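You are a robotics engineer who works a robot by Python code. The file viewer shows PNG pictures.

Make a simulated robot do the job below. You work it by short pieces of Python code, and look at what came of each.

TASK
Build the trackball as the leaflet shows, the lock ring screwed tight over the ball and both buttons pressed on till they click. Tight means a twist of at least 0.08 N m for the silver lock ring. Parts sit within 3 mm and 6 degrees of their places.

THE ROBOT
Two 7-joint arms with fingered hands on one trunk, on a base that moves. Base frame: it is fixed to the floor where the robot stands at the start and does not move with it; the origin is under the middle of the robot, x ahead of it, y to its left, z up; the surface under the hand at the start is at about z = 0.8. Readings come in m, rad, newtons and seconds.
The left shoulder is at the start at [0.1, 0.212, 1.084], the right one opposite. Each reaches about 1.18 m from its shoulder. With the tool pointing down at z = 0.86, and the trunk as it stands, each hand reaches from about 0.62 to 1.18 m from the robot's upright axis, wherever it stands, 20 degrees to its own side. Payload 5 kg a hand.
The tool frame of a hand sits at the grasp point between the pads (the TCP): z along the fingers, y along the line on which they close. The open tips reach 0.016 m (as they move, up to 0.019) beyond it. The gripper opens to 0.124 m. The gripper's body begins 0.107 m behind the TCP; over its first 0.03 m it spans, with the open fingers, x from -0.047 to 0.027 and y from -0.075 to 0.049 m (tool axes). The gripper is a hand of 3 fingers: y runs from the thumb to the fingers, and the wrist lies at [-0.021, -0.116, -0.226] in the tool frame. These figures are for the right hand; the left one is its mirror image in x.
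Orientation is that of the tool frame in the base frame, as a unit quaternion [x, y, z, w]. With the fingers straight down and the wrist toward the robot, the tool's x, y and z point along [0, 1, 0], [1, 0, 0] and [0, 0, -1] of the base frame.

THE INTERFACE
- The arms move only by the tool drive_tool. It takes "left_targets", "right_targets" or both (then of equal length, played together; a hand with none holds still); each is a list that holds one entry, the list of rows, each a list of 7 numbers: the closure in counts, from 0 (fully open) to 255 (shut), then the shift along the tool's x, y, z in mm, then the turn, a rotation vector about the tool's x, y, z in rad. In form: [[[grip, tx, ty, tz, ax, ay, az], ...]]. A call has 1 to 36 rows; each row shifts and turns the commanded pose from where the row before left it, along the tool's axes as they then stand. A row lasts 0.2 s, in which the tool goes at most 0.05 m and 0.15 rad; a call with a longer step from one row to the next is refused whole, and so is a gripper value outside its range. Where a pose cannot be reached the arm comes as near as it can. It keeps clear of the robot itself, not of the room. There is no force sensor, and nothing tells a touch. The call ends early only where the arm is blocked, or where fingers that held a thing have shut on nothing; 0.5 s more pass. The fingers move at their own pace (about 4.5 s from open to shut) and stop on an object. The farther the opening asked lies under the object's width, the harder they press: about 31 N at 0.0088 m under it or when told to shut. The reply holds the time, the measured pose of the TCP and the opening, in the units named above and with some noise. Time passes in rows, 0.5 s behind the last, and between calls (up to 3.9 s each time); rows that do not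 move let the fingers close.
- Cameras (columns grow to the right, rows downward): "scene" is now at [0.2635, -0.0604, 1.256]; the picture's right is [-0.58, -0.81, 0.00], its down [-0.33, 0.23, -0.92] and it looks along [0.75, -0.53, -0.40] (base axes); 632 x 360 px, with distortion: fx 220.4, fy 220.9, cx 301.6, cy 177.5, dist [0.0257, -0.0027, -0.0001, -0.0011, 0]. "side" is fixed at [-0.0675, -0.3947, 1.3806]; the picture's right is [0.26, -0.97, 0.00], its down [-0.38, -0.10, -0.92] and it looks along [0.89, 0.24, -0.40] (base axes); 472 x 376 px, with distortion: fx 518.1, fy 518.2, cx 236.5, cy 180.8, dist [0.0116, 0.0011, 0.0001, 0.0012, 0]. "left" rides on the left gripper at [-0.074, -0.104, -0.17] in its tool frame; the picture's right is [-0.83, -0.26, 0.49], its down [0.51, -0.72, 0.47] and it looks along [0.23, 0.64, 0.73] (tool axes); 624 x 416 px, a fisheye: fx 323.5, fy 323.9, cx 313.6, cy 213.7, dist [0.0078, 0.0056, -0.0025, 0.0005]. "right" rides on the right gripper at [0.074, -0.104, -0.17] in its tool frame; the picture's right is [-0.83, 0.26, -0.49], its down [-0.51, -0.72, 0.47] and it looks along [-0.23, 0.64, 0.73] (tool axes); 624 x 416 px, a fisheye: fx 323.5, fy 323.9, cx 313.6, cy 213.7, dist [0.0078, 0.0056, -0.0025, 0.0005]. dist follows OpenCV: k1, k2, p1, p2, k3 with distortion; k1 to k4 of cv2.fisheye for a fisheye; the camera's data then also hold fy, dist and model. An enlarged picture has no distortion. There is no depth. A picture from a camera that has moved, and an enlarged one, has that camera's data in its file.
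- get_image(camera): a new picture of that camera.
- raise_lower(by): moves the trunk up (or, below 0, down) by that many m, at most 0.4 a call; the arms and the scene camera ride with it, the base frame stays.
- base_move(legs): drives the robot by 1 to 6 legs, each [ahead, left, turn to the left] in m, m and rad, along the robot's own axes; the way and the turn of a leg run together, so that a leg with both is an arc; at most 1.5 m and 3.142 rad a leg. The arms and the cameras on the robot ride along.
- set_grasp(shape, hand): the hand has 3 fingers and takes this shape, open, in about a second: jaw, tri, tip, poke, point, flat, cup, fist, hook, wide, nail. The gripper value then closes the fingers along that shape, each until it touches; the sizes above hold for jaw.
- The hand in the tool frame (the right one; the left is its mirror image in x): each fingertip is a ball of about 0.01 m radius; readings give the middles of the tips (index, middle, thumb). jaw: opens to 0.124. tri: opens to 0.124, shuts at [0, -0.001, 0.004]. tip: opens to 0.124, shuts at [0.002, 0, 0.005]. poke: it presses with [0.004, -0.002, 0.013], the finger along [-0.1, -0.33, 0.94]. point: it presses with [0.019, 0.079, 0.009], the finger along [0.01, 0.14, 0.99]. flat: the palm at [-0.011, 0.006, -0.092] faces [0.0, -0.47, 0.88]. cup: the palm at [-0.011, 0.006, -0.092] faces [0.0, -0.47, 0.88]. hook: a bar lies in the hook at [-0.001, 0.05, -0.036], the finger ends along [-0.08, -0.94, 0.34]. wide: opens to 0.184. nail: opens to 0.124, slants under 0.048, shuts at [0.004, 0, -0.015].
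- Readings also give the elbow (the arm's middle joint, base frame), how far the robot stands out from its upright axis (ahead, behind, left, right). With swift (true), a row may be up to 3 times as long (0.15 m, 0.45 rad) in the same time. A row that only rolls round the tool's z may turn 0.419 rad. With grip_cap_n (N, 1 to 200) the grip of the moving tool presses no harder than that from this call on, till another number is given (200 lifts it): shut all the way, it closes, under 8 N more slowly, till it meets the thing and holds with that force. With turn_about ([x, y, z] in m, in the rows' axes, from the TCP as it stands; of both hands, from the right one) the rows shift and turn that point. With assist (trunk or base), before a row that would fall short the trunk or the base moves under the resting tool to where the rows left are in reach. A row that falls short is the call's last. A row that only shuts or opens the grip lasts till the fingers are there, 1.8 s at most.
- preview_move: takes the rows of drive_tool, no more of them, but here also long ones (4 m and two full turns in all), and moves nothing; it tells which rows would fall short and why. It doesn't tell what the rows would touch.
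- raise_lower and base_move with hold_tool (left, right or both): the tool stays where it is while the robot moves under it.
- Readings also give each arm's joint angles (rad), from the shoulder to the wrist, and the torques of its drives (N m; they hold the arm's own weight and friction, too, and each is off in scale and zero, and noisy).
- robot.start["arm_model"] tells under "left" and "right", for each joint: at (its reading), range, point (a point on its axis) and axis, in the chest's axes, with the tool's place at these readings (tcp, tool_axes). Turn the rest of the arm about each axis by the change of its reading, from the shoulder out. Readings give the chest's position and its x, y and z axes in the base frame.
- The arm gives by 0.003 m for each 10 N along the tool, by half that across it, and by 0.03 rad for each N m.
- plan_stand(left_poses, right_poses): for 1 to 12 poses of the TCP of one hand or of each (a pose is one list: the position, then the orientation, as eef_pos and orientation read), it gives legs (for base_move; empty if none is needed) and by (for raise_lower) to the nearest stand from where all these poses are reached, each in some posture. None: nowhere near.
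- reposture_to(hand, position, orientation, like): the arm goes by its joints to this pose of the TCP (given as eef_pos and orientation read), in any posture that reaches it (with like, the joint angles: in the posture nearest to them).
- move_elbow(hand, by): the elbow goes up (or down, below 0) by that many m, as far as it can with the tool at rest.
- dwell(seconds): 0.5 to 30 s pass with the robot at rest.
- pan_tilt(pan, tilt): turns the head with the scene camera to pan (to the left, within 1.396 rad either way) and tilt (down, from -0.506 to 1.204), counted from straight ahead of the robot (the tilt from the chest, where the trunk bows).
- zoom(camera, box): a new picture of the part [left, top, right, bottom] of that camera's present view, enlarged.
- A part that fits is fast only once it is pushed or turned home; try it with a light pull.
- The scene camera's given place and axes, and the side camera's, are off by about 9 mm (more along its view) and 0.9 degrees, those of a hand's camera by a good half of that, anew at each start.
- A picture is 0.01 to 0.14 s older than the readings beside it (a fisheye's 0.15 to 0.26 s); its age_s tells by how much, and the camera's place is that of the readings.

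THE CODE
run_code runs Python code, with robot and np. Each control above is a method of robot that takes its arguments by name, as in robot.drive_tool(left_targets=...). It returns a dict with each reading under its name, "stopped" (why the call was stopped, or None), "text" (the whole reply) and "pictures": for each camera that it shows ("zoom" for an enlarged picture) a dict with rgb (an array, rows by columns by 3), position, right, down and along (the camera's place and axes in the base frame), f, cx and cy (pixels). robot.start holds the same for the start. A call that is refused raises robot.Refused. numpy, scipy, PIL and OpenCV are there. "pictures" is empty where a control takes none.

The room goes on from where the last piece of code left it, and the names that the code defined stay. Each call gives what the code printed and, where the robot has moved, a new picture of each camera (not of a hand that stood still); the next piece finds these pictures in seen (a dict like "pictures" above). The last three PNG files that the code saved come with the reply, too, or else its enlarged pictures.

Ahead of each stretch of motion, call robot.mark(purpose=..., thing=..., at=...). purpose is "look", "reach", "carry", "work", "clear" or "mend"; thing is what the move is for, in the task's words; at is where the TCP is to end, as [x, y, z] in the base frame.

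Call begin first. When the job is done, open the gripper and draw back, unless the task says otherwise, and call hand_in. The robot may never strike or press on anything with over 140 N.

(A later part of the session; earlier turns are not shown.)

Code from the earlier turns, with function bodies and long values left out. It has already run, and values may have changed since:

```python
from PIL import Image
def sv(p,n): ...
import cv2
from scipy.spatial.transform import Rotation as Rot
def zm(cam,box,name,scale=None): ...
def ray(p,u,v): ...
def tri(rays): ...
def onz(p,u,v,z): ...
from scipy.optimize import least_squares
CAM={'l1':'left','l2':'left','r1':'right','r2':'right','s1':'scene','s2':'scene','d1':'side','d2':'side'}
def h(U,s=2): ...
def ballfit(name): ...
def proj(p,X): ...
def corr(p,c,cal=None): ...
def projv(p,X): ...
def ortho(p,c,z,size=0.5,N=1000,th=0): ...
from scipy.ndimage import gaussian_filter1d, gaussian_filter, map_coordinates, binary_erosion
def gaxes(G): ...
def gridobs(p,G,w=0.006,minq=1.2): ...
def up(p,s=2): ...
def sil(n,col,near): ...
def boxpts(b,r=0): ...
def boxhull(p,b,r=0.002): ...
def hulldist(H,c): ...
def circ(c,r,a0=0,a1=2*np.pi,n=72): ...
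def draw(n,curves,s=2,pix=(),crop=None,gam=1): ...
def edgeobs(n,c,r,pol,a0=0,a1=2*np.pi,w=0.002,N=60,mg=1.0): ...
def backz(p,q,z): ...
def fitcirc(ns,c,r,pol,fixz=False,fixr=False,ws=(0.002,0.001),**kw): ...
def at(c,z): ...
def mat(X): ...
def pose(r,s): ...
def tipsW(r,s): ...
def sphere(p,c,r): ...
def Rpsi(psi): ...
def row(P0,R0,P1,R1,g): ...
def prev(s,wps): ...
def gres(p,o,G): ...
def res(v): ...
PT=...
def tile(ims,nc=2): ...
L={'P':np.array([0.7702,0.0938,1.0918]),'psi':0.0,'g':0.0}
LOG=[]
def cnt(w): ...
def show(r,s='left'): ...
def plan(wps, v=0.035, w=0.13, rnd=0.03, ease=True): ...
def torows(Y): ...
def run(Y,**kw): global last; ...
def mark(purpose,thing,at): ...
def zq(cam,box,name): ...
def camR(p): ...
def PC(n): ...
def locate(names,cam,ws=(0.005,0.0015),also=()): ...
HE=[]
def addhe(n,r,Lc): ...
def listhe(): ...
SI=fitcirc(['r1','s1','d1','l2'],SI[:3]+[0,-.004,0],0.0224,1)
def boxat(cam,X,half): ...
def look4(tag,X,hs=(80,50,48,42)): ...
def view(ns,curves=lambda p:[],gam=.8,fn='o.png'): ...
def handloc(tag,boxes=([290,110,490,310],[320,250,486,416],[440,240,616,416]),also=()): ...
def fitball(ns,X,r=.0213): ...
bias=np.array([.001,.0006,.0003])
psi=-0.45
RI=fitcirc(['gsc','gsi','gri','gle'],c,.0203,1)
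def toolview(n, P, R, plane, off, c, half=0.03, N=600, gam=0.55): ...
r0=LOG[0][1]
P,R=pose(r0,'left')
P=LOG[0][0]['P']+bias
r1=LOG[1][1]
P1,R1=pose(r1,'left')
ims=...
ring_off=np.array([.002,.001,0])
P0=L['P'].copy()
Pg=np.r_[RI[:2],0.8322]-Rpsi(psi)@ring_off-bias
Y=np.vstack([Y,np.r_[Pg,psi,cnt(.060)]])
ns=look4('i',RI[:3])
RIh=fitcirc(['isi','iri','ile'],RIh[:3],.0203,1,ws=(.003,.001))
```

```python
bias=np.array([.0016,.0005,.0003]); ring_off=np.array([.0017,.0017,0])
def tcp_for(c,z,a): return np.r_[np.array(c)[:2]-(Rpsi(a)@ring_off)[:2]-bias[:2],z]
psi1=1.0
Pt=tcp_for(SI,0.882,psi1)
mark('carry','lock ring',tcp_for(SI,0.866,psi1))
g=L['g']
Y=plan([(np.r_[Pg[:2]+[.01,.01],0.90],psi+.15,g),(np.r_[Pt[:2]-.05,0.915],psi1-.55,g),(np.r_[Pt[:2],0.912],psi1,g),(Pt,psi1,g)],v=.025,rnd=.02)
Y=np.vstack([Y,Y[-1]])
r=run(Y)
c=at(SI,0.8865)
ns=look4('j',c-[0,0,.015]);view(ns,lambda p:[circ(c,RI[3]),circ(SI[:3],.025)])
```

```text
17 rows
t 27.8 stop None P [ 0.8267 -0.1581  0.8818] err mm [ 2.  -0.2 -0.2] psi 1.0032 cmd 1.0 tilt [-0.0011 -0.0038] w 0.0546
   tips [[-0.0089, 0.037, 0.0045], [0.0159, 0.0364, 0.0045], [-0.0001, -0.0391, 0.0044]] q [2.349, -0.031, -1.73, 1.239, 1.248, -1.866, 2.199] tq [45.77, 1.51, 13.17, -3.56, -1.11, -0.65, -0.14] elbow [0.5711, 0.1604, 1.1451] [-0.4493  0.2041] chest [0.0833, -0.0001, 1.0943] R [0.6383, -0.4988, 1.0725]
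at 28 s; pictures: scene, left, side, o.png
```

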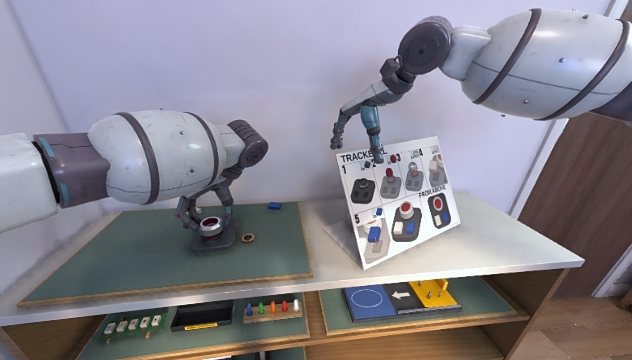

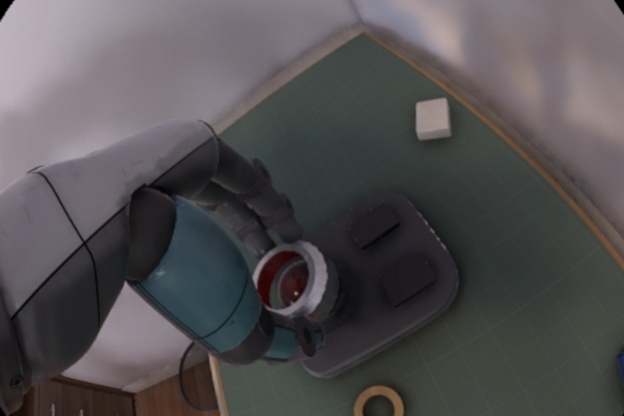

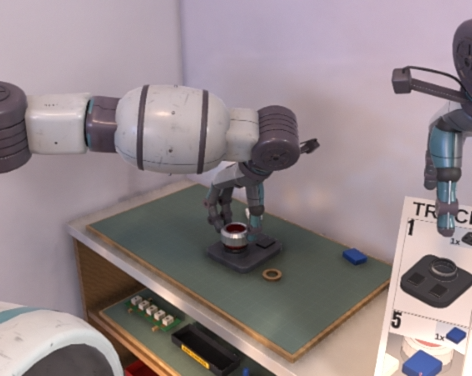

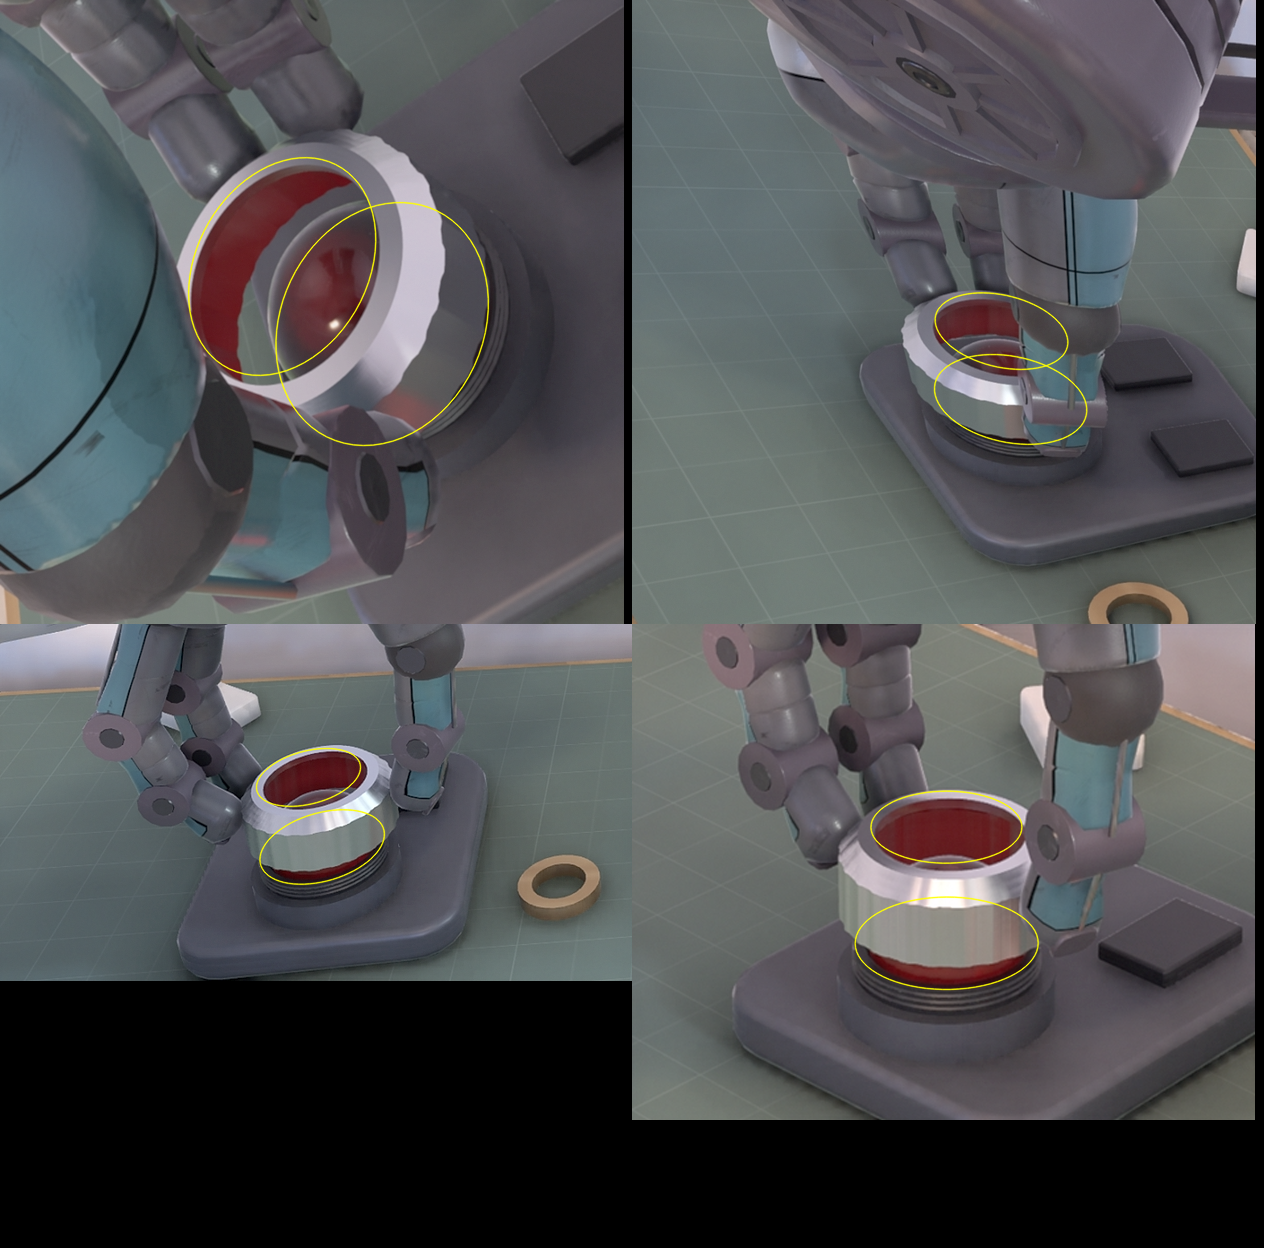

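```python
handloc('j',boxes=([270,30,470,230],[420,130,620,330],[400,240,576,416]),also=['jle']);listhe()
for n in ['jri','jsc','jsi']: locate([n],CAM[n])
def circ3(v,r,dz=0,a=None):
    a=np.linspace(0,2*np.pi,73)[:-1] if a is None else a
    Rr=Rot.from_rotvec([v[3],v[4],0]).as_matrix();return v[:3]+(np.stack([r*np.cos(a),r*np.sin(a),0*a*r+dz],-1))@Rr.T
def fitring(ns,c,ws=(.003,.0012,.0008),r=.0203):
    v=np.r_[c[:3],0,0] if len(c)<5 else np.array(c[:5])
    for w in ws:
        O={}
        for n in ns:
            p=PC(n);g=gaussian_filter(p['rgb'].astype(float)[...,1:].mean(2),.6);t=np.linspace(-w,w,41);o=[]
            for a in np.linspace(0,2*np.pi,73)[:-1]:
                q=projv(p,circ3(v,r+t,a=np.full(41,a)));pr=map_coordinates(g,[q[:,1],q[:,0]],order=1,mode='nearest')
                d=gaussian_filter1d(np.gradient(pr),2)/np.linalg.norm(q[1]-q[0]);k=d.argmax()
                if 1<k<39 and d[k]>5:o.append(ray(p,*q[k])[1])
            if o:O[n]=(p['position'],np.array(o))
        def f(u):
            nn=Rot.from_rotvec([u[3],u[4],0]).as_matrix()[:,2];e=[]
            for o,D in O.values(): e+=list(np.linalg.norm(o+D*(((u[:3]-o)@nn)/(D@nn))[:,None]-u[:3],axis=1)-r)
            return np.array(e)/.00015
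        s=least_squares(f,v,x_scale=[.001]*3+[.03]*2,loss='cauchy');v=s.x
    print('ring',v[:3].round(4),'tilt deg',np.degrees(v[3:]).round(1),{n:len(O[n][1]) for n in O},np.median(abs(s.fun)).round(2));return v
v=fitring(ns,c+[0,-.001,-.001]);print('off',((v[:3]-SI[:3])*1000).round(1),Rpsi(psi1).T@(v[:3]-L['P']))
Image.fromarray(tile([draw(n,[circ3(v,.0203),circ3(v,.0297,-.0234),circ(at(SI,SI[2]-.01),.029)],s=2,crop=640) for n in ns])).save('o.png')
```

```text
left n 248 med 0.57 cam shift [-2.  -0.1 -0.8] rot [-0.2 -0.8 -1.1] shift at TCP [-1.8 -0.1 -0.9]
0.0 cmd [ -84.1 -105.1 -164.7] [-0.5523 -0.8438 -2.5186] meas [ -83.1 -105.1 -164.2] [-0.5523 -0.8438 -2.5186]
-0.52 cmd [ -82.4 -105.7 -166.3] [-0.5584 -0.84   -2.5208] meas [ -81.9 -104.1 -165.3] [-0.5545 -0.8395 -2.5195]
-0.52 cmd [ -82.9 -105.3 -164.8] [-0.5581 -0.8463 -2.5206] meas [ -83.  -106.1 -164.2] [-0.5496 -0.848  -2.518 ]
-0.45 cmd [ -83.2 -104.1 -164.9] [-0.5554 -0.8396 -2.5181] meas [ -83.3 -105.4 -164.7] [-0.5551 -0.8421 -2.5189]
-0.45 cmd [ -83.  -103.  -164.9] [-0.5526 -0.8423 -2.5186] meas [ -84.1 -104.6 -164.2] [-0.5523 -0.8449 -2.5194]
-0.45 cmd [ -83. -103. -165.] [-0.5522 -0.8422 -2.5188] meas [ -84.1 -104.7 -164.4] [-0.5519 -0.8447 -2.5196]
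1.0 cmd [ -84.  -105.1 -164.6] [-0.5504 -0.8451 -2.5217] meas [ -82.5 -106.1 -164.6] [-0.5529 -0.8425 -2.5173]
right n 42 med 0.45 cam shift [ 0.4 -0.2  0.5] rot [-0.2  1.1 -0.1] shift at TCP [-0.  -0.3  0.2]
scene n 36 med 0.45 cam shift [-0.6 -0.3 -0.4] rot [ 0.7 -1.   0.3] shift at TCP [-0.2  0.1  0.1]
side n 30 med 0.62 cam shift [-0.1 -0.1 -0.1] rot [ 0.8  0.  -0.2] shift at TCP [-0.1  0.1  0. ]
ring [ 0.8231 -0.1568  0.8857] tilt deg [ 0.2 -0.3] {'jle': 70, 'jri': 41, 'jsc': 72, 'jsi': 71} 0.84
off [-2.6 -1.8 35. ] [ 1.89012877e-03  8.23706319e-05 -3.72760479e-03]
at 28 s; pictures: o.png
```

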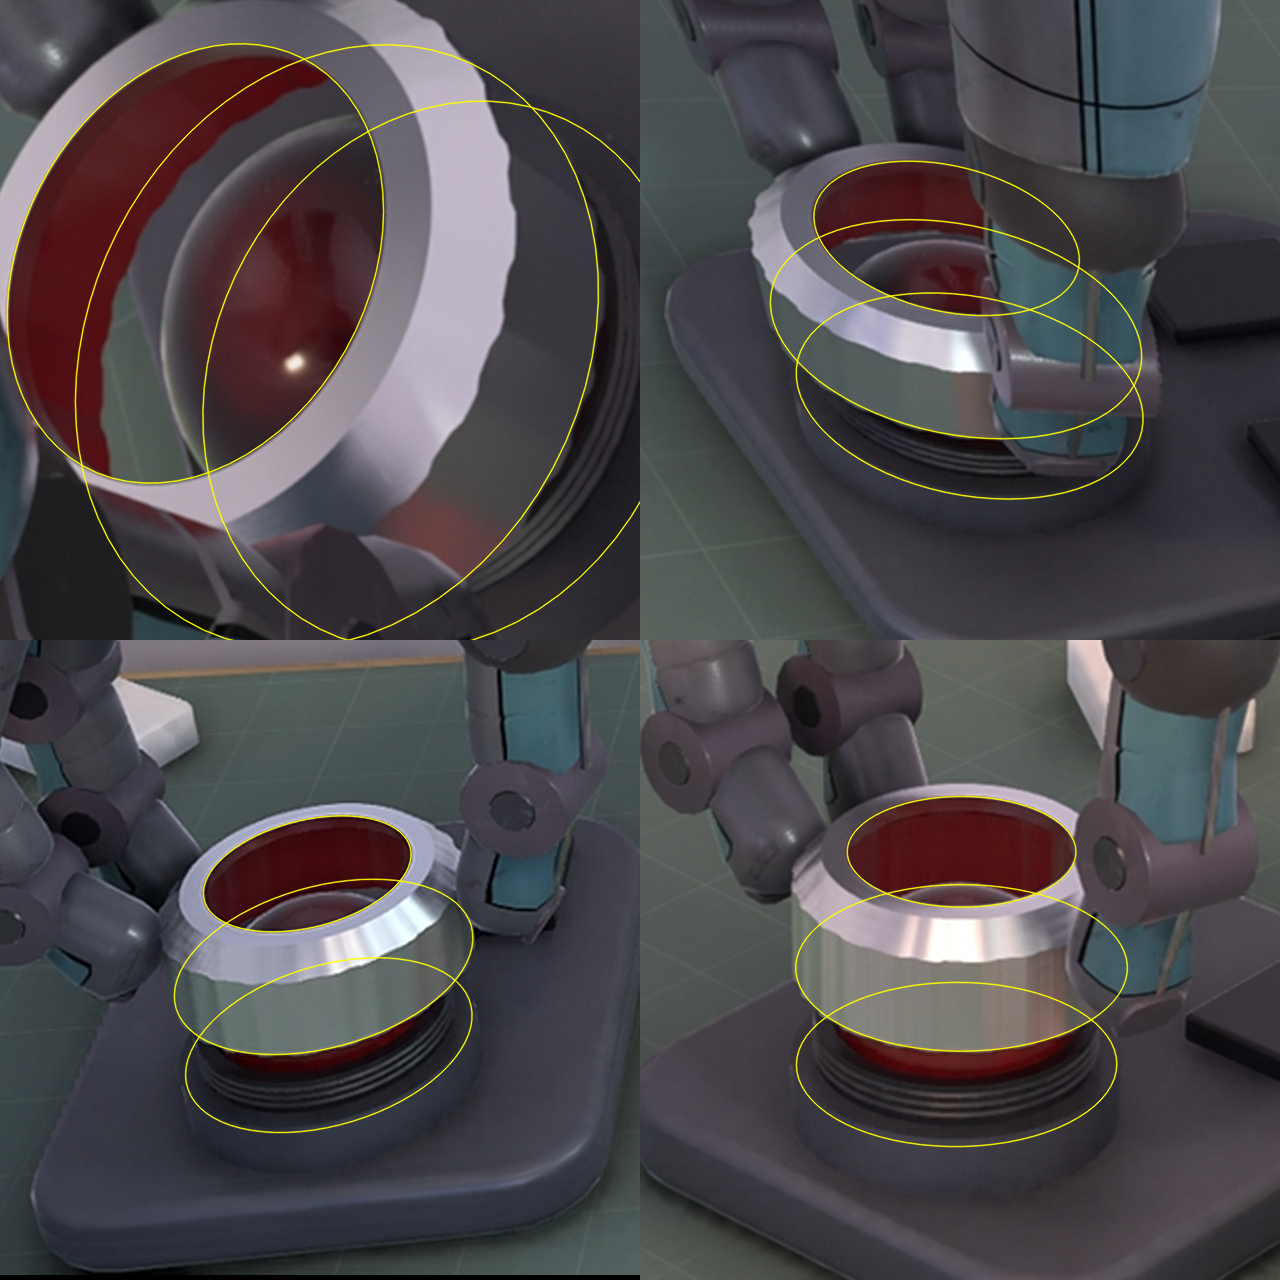

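```python
bias=np.array([.0013,-.0017,0]); ring_off=np.array([.0039,.0008,0])
Pt=tcp_for(SI,0.8665,psi1);print(Pt-L['P'])
mark('carry','lock ring',Pt)
Y=[np.r_[Pt[:2],z,psi1,g] for z in(.879,.875,.872,.870,.868,.8665,.8665)]
r=run(Y)
c=at(SI,0.871)
ns=look4('k',c-[0,0,.01]);handloc('k',boxes=([270,30,470,230],[420,130,620,330]),also=['kle'])
v=fitring(ns,c,ws=(.004,.0015,.0008));print('off',((v[:3]-SI[:3])*1000).round(1),Rpsi(psi1).T@(v[:3]-L['P']))
seats=[np.array([PT[s+k] for k in('fl','fr','nr','nl')]) for s in 'AB']
view(ns,lambda p:[circ3(v,.0203)]+seats)
```

```text
[ 0.00263751  0.00176866 -0.0155    ]
7 rows
t 29.3 stop None P [ 0.8287 -0.1547  0.866 ] err mm [ 1.4  1.4 -0.5] psi 1.0013 cmd 1.0 tilt [-0.0011 -0.0038] w 0.0544
   tips [[-0.0089, 0.037, 0.0045], [0.0155, 0.0363, 0.0054], [-0.0001, -0.0391, 0.0044]] q [2.328, -0.028, -1.737, 1.237, 1.232, -1.854, 2.203] tq [47.09, 1.91, 13.84, -3.86, -1.03, -0.83, -0.05] elbow [0.5734, 0.165, 1.1334] [-0.4496  0.2092] chest [0.0834, -0.0003, 1.0943] R [0.6384, -0.4991, 1.0723]
left n 191 med 0.62 cam shift [-1.8  0.8  1.3] rot [-1.6 -1.5 -1.5] shift at TCP [-1.4  0.5  1. ]
ring [ 0.8257 -0.1549  0.8701] tilt deg [-0.1 -0. ] {'kle': 19, 'kri': 19, 'ksc': 72, 'ksi': 67} 0.78
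off [-0.1  0.2 19.4] [ 0.00203468  0.00015897 -0.00363696]
at 29 s; pictures: scene, left, side, o.png
```

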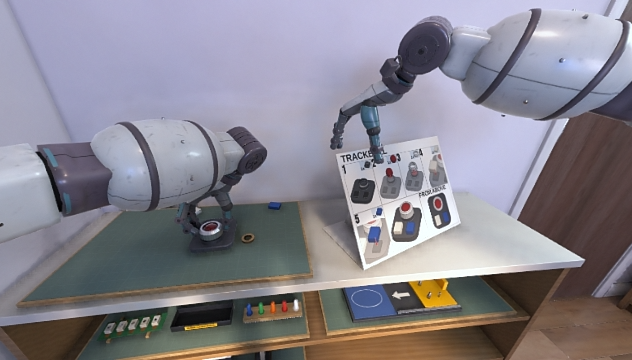

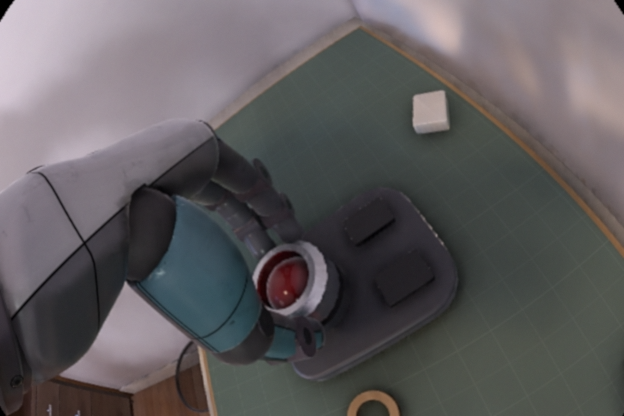

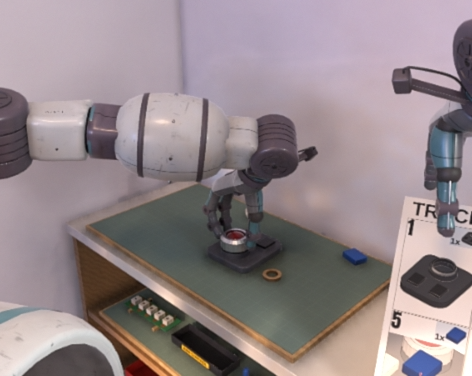

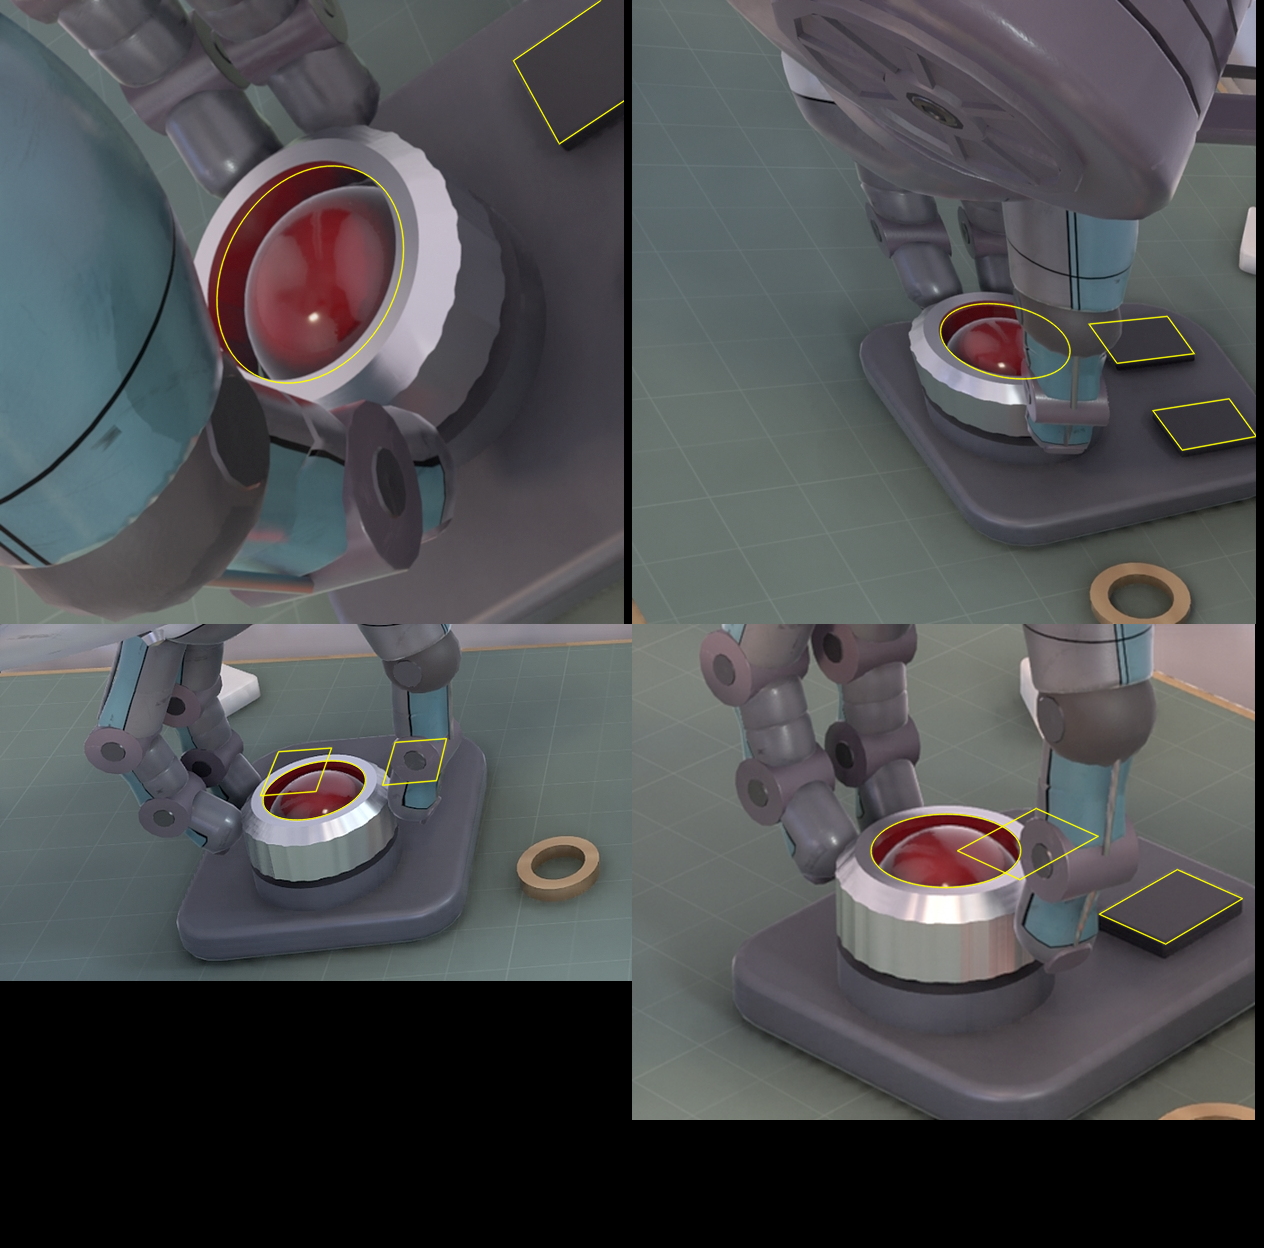

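```python
Pt=tcp_for(SI,0.8632,psi1)
mark('carry','lock ring',Pt)
r=run([np.r_[Pt[:2],z,psi1,g] for z in(.8648,.8632,.8632,.8632)])
c=at(SI,0.868)
ns=look4('m',c-[0,0,.01]);handloc('m',boxes=([270,30,470,230],[420,130,620,330]),also=['mle'])
v=fitring(ns,c,ws=(.003,.0015,.0008));print('off',((v[:3]-SI[:3])*1000).round(1),Rpsi(psi1).T@(v[:3]-L['P']))
view(ns,lambda p:[circ3(v,.0203)]+seats);listhe()
```

```text
4 rows
t 30.4 stop None P [ 0.8298 -0.1568  0.8654] err mm [ 2.5 -0.7  2.2] psi 1.0013 cmd 1.0 tilt [-0.0011 -0.0038] w 0.0544
   tips [[-0.0089, 0.037, 0.0045], [0.0155, 0.0363, 0.0054], [-0.0001, -0.0391, 0.0044]] q [2.327, -0.028, -1.737, 1.237, 1.229, -1.852, 2.203] tq [44.62, 1.45, 13.68, -3.04, -0.99, -0.5, -0.05] elbow [0.5739, 0.1656, 1.1362] [-0.4495  0.21  ] chest [0.0833, -0.0002, 1.0943] R [0.6383, -0.4989, 1.0724]
left n 189 med 0.59 cam shift [-2.   0.8  0.6] rot [-1.  -1.2 -2.3] shift at TCP [-1.5  0.6  0.5]
ring [ 0.8258 -0.1549  0.8702] tilt deg [0. 0.] {'mle': 67, 'mri': 40, 'msc': 72, 'msi': 69} 0.52
off [ 0.   0.1 19.5] [ 0.00189414  0.00016975 -0.00697139]
0.0 cmd [ -84.1 -105.1 -164.7] [-0.5523 -0.8438 -2.5186] meas [ -83.1 -105.1 -164.2] [-0.5523 -0.8438 -2.5186]
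-0.52 cmd [ -82.4 -105.7 -166.3] [-0.5584 -0.84   -2.5208] meas [ -81.9 -104.1 -165.3] [-0.5545 -0.8395 -2.5195]
-0.52 cmd [ -82.9 -105.3 -164.8] [-0.5581 -0.8463 -2.5206] meas [ -83.  -106.1 -164.2] [-0.5496 -0.848  -2.518 ]
-0.45 cmd [ -83.2 -104.1 -164.9] [-0.5554 -0.8396 -2.5181] meas [ -83.3 -105.4 -164.7] [-0.5551 -0.8421 -2.5189]
-0.45 cmd [ -83.  -103.  -164.9] [-0.5526 -0.8423 -2.5186] meas [ -84.1 -104.6 -164.2] [-0.5523 -0.8449 -2.5194]
-0.45 cmd [ -83. -103. -165.] [-0.5522 -0.8422 -2.5188] meas [ -84.1 -104.7 -164.4] [-0.5519 -0.8447 -2.5196]
1.0 cmd [ -84.  -105.1 -164.6] [-0.5504 -0.8451 -2.5217] meas [ -82.5 -106.1 -164.6] [-0.5529 -0.8425 -2.5173]
1.0 cmd [ -83.2 -105.  -166.8] [-0.5489 -0.847  -2.5208] meas [ -83.3 -106.9 -167.1] [-0.5525 -0.8442 -2.5182]
1.0 cmd [ -83.4 -105.3 -166.3] [-0.5485 -0.8466 -2.5211] meas [ -81.4 -105.9 -163.9] [-0.5521 -0.8438 -2.5184]
at 30 s; pictures: scene, side, o.png
```

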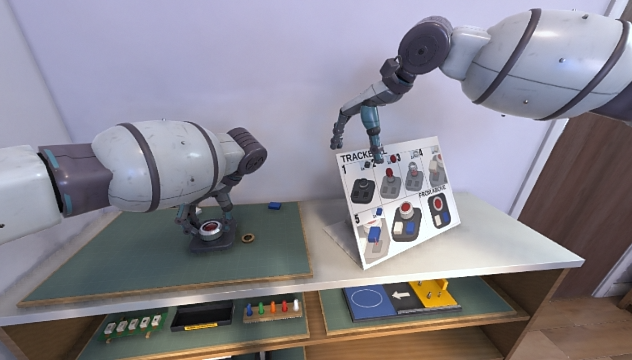

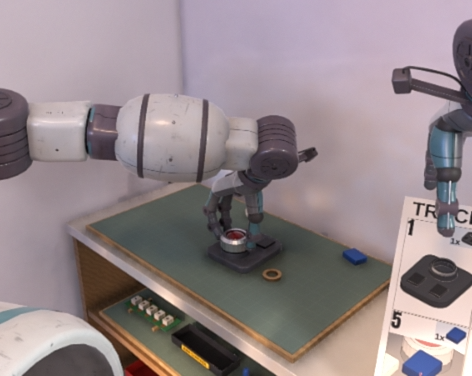

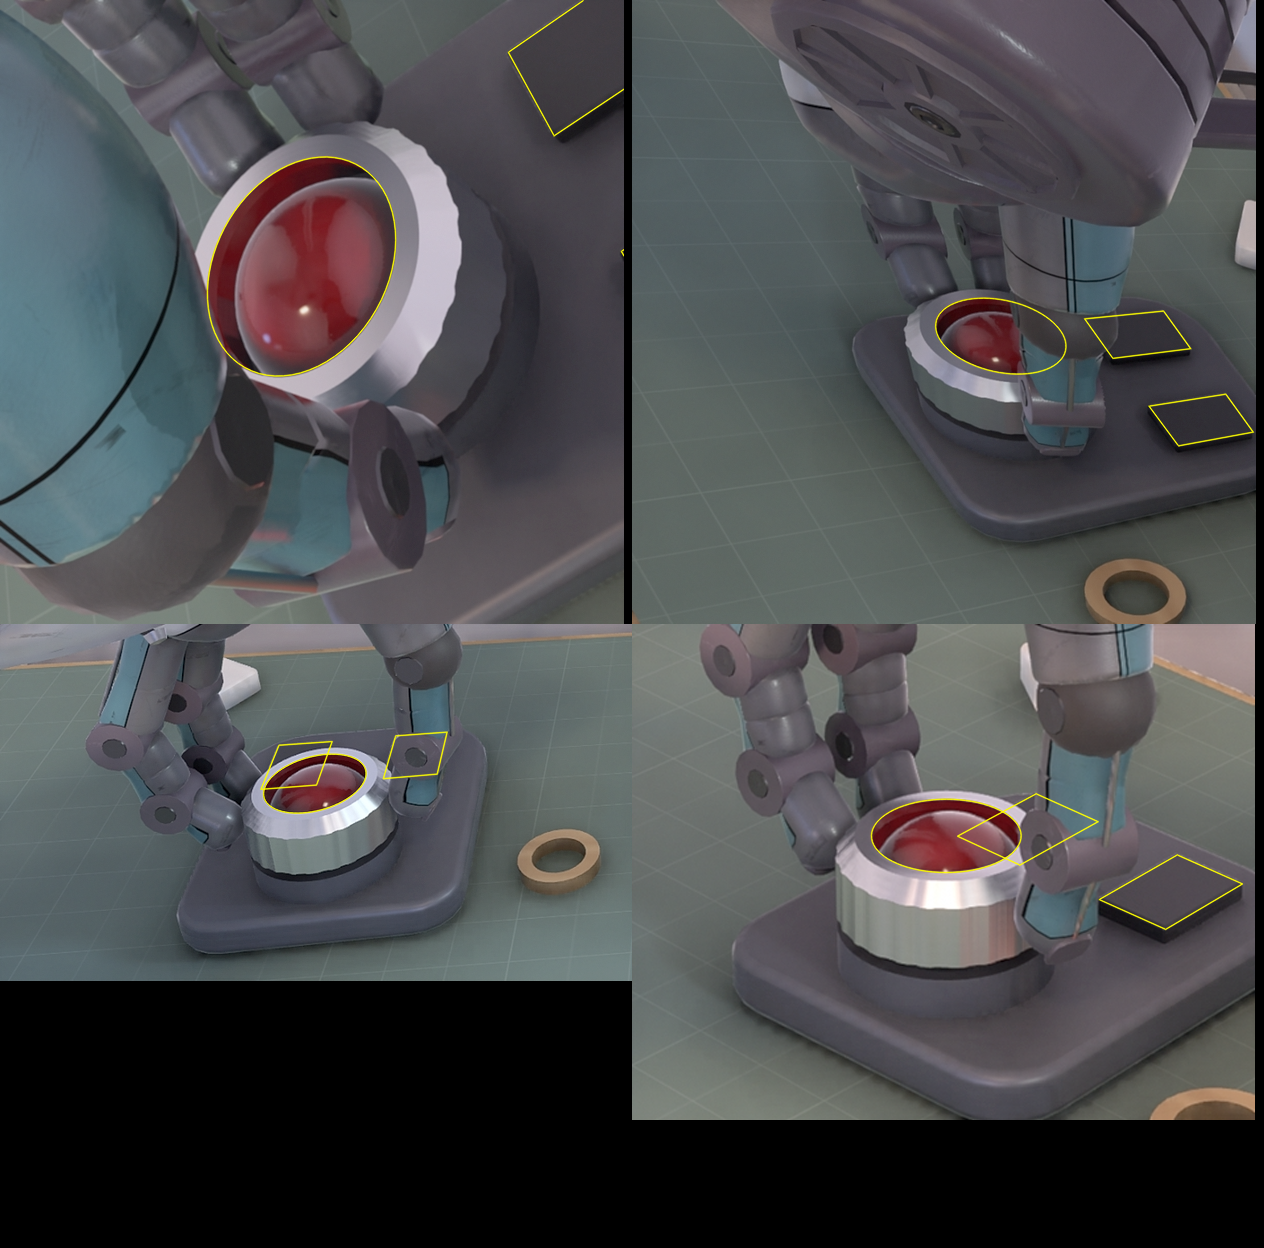

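```python
def turn(a1,z1,g=None,step=.145,c=None,rest=1):
    c=SI if c is None else c; g=L['g'] if g is None else g
    a0=L['psi'];z0=L['P'][2];N=int(np.ceil(abs(a1-a0)/step+1.5));k=np.arange(N)+.5
    sp=np.minimum(1,np.minimum(k,N-k)/1.5);u=np.cumsum(sp)/sp.sum()
    d0=L['P']-tcp_for(c,z0,a0)
    Y=[np.r_[tcp_for(c,z0+(z1-z0)*x,a0+(a1-a0)*x)+d0*(1-x),a0+(a1-a0)*x,g] for x in u]
    return np.array(Y+[Y[-1]]*rest)
def check(tag,z,boxes=([290,110,490,310],[320,250,486,416],[420,130,620,330])):
    global ns,v
    c=at(SI,z);ns=look4(tag,c-[0,0,.01]);handloc(tag,boxes=boxes,also=[tag+'le'])
    v=fitring(ns,c,ws=(.003,.0015,.0008));print('off',((v[:3]-SI[:3])*1000).round(1),'in cmd tool',(Rpsi(L['psi']).T@(v[:3]-L['P']-bias)*1000).round(1))
    Pc,a,P,R,c,Rc=HE[-1];print('cam in tool',(Rpsi(a).T@(c-Pc-bias)*1000).round(1),'ring in cam',(Rc.T@(v[:3]-c)*1000).round(1))
    view(ns,lambda p:[circ3(v,.0203)]+seats)
mark('work','lock ring',tcp_for(SI,.8625,-.8))
r=run(turn(-0.8,0.8625))
check('n',.8695)
```

```text
15 rows
t 33.5 stop None P [ 0.824  -0.1548  0.8626] err mm [2.9 0.7 0.1] psi -0.7975 cmd -0.8 tilt [-0.0034  0.003 ] w 0.0544
   tips [[-0.0085, 0.0383, 0.0044], [0.0156, 0.036, 0.0045], [0.0001, -0.0371, 0.0042]] q [2.306, 0.342, -1.702, 1.545, 1.363, -0.89, 0.515] tq [45.94, 1.79, 17.48, -1.99, 0.03, 0.86, 0.07] elbow [0.5609, 0.3353, 1.1248] [-0.5449  0.3509] chest [0.084, -0.0002, 1.0953] R [0.6387, -0.499, 1.0723]
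left n 195 med 0.75 cam shift [ 0.3 -6.8 -1.4] rot [ 6.5 -2.1 44.8] shift at TCP [ 1.2  0.3 -1.2]
ring [ 0.826  -0.155   0.8695] tilt deg [ 0.1 -0.1] {'nle': 63, 'nri': 72, 'nsc': 57, 'nsi': 70} 0.56
off [ 0.2 -0.  18.8] in cmd tool [ 4.   0.9 -7. ]
cam in tool [ -88.4 -101.5 -163.8] ring in cam [-22.4  39.6 203.8]
at 34 s; pictures: scene, left, side, o.png
```

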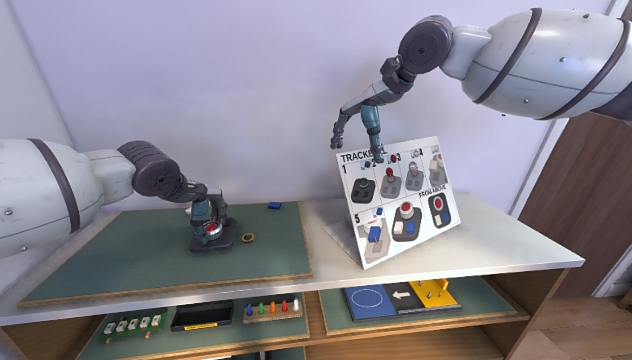

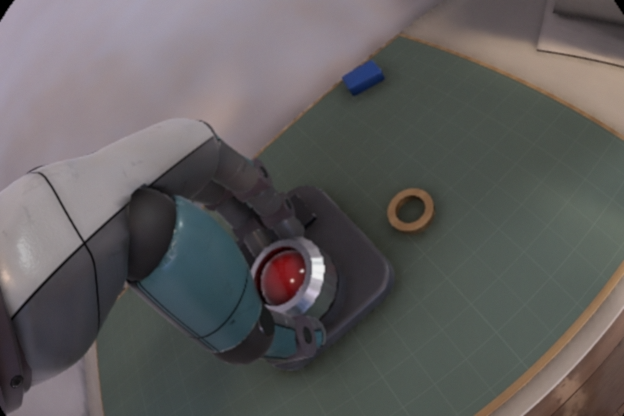

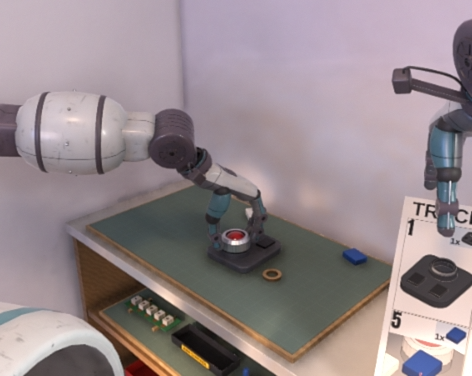

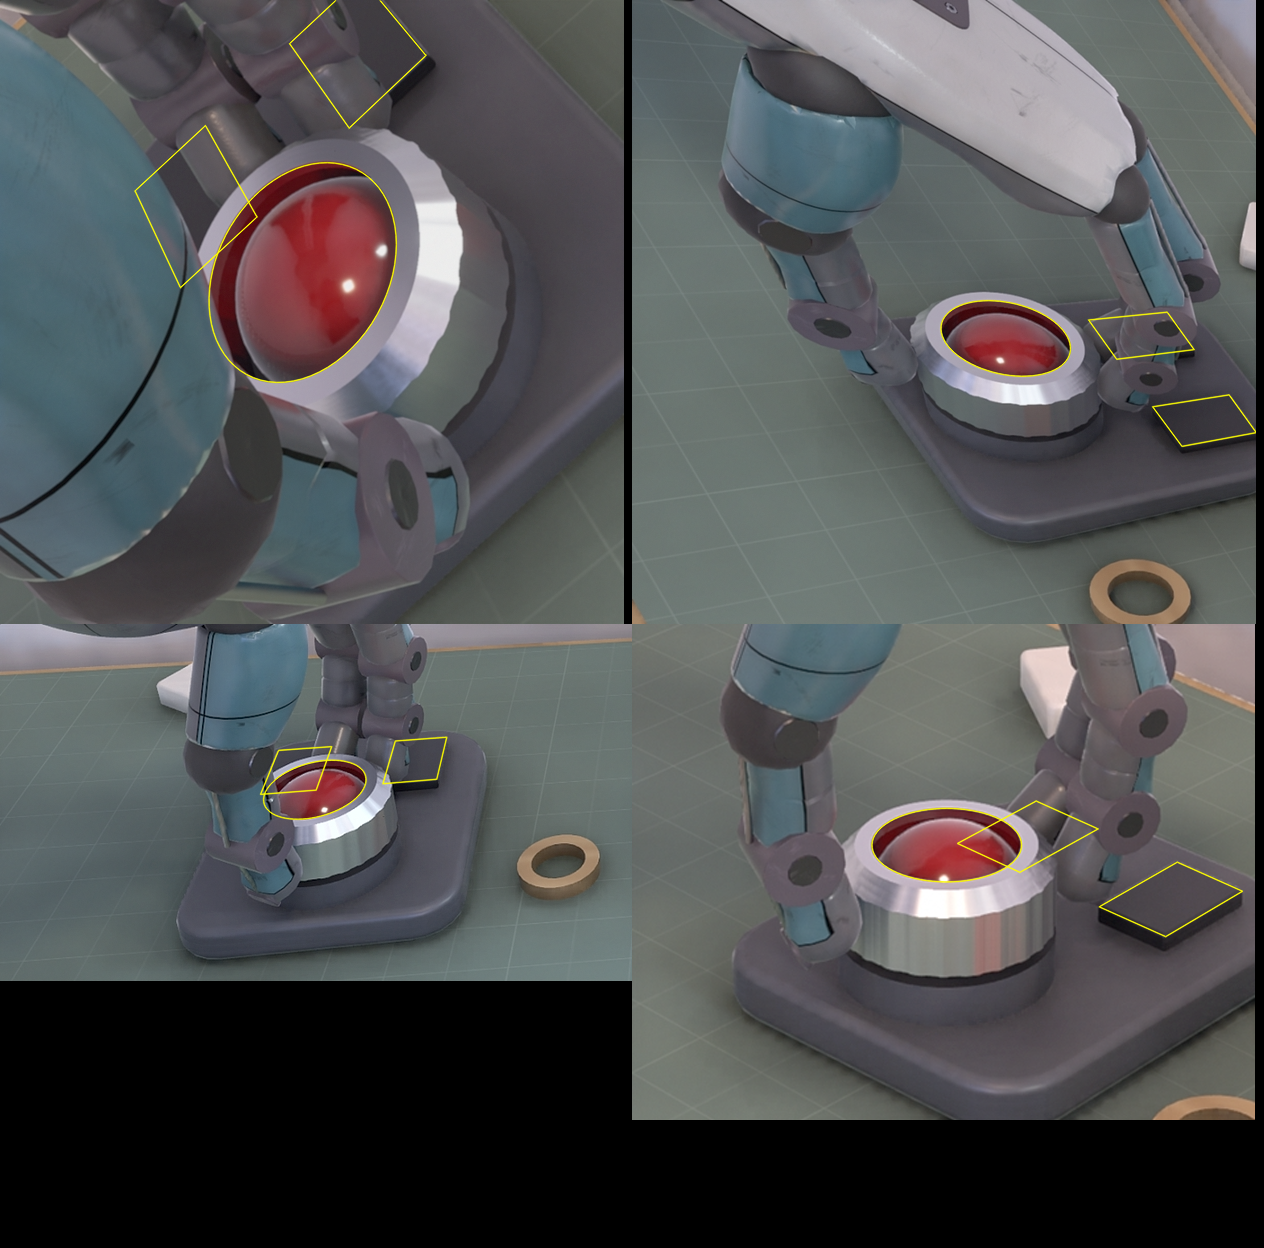

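```python
def unwrap(n,c,r,z0,z1,a0,a1,W=600,ppm=20000,gam=.5):
    a=np.linspace(a0,a1,W);z=np.arange(z1,z0,-1/ppm);A,Zz=np.meshgrid(a,z)
    X=np.stack([c[0]+r*np.cos(A),c[1]+r*np.sin(A),Zz],-1);p=PC(n);q=projv(p,X).astype(np.float32)
    im=cv2.remap(p['rgb'],q[...,0],q[...,1],cv2.INTER_CUBIC);im=(255*(im/255.)**gam).astype(np.uint8)
    for zz in np.arange(np.ceil(z0*500)/500,z1,.002):
        y=int(round((z1-zz)*ppm));cv2.line(im,(0,y),(30,y),(255,255,0),1);cv2.line(im,(W//2-8,y),(W//2+8,y),(255,255,0),1);cv2.putText(im,'%d'%round(zz*1000),(32,y+4),0,.4,(255,255,0),1)
    return im
Image.fromarray(tile([unwrap('d1',SI,.029,.826,.856,2.2,4.6),unwrap('d1',SI,.0255,.826,.856,2.2,4.6),unwrap('nsi',SI,.0295,.836,.868,2.2,4.6),unwrap('nri',SI,.0295,.836,.868,2.7,5.1)])).save('o.png')
SH=fitcirc(['r1','s1','d1','l2'],at(SI,.8407),.029,0,a0=2.6,a1=4.0,ws=(.0015,.001),mg=.3)
```

```text
[ 0.8261 -0.1554  0.8426  0.03  ] [47, 56, 39, 54] 0.89
at 34 s; pictures: o.png
```

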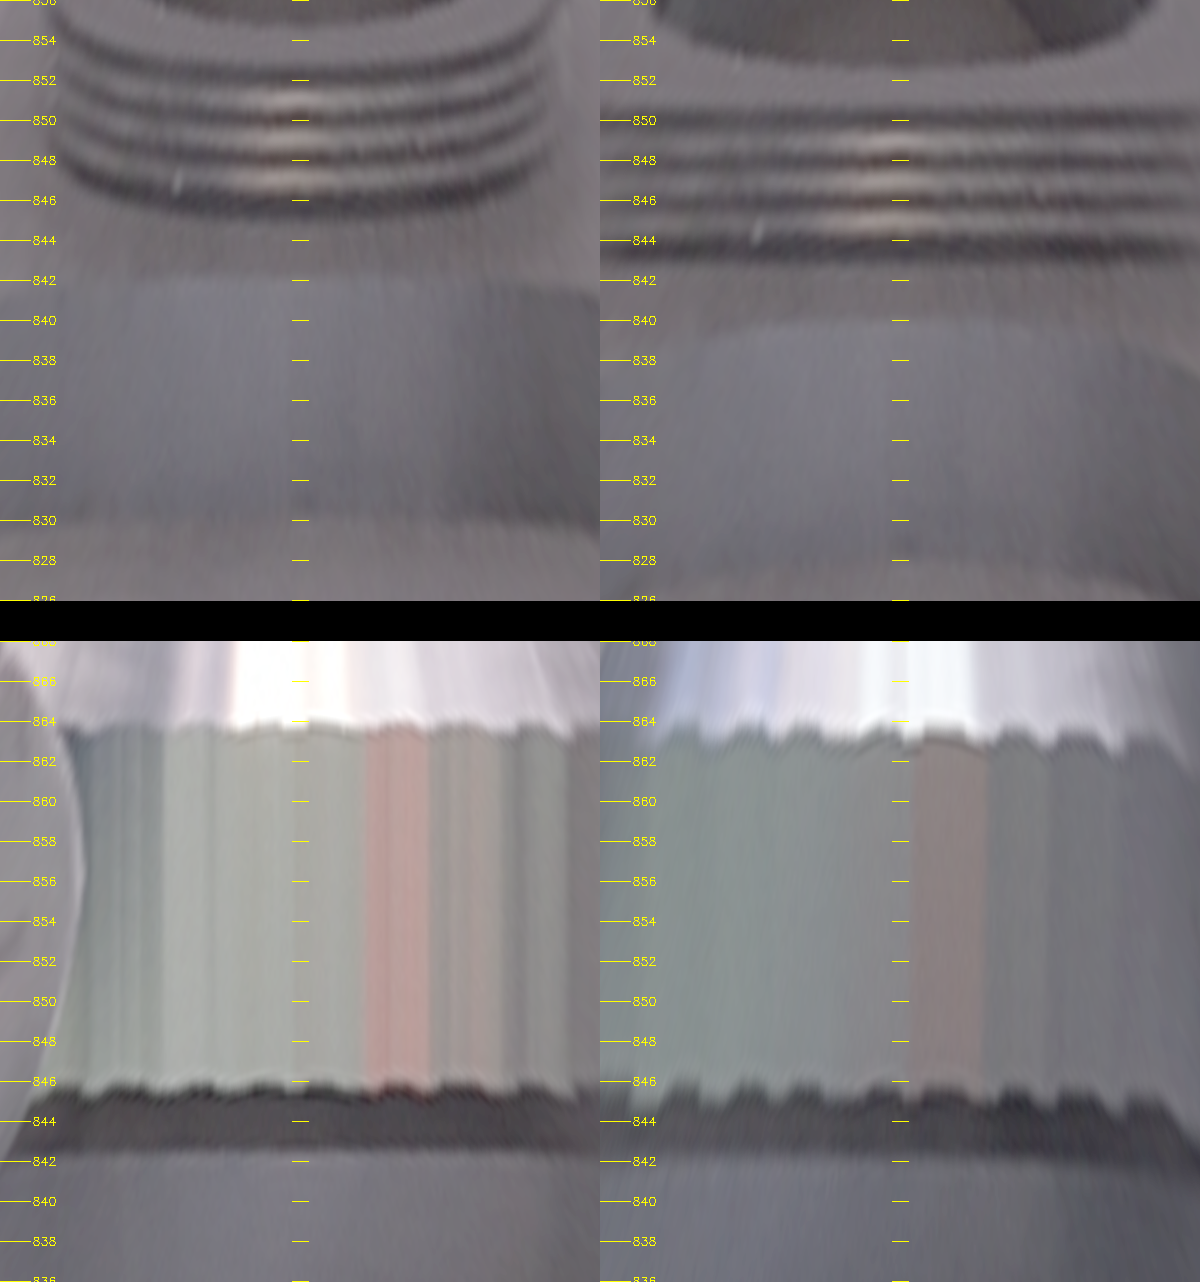

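```python
mark('work','lock ring',tcp_for(SI,.8612,-2.75))
r=run(turn(-2.75,0.8612,rest=0))
print([l for l in r['text'].split('\n') if 'allow' in l])
def check2(tag,z):
    global ns,v
    c=at(SI,z);ns=look4(tag,at(SI,.855),hs=(80,45,40,42))
    v=fitring(ns[1:],c,ws=(.003,.0015,.0008));print('off',((v[:3]-SI[:3])*1000).round(2))
    Image.fromarray(tile([unwrap(tag+'si',v,.0295,.838,.866,2.2,4.6),unwrap(tag+'ri',v,.0295,.838,.866,2.7,5.1)])).save('o2.png')
    view(ns,lambda p:[circ3(v,.0203)]+seats)
check2('p',.8688)
```

```text
15 rows
t 37.0 stop None P [ 0.8256 -0.1486  0.8608] err mm [ 1.9  0.8 -0.4] psi -2.7529 cmd -2.75 tilt [0.0006 0.0044] w 0.0543
   tips [[-0.0092, 0.0366, 0.0056], [0.0156, 0.036, 0.0045], [-0.0002, -0.0396, 0.0041]] q [2.183, -0.122, -1.497, 0.539, 2.08, -1.892, -1.991] tq [50.74, -0.32, 7.34, 0.36, 0.8, -0.94, 0.03] elbow [0.5692, 0.1181, 1.0764] [-0.43    0.1664] chest [0.0835, -0.0003, 1.0976] R [0.6384, -0.4986, 1.0725]
["left joints allow a turn about the tool's z of: [0.175, -5.061]"]
ring [ 0.825  -0.1532  0.8694] tilt deg [0.1 0. ] {'pri': 16, 'psc': 42, 'psi': 21} 0.72
off [-0.77  1.86 18.76]
at 37 s; pictures: scene, left, side, o2.png, o.png
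```

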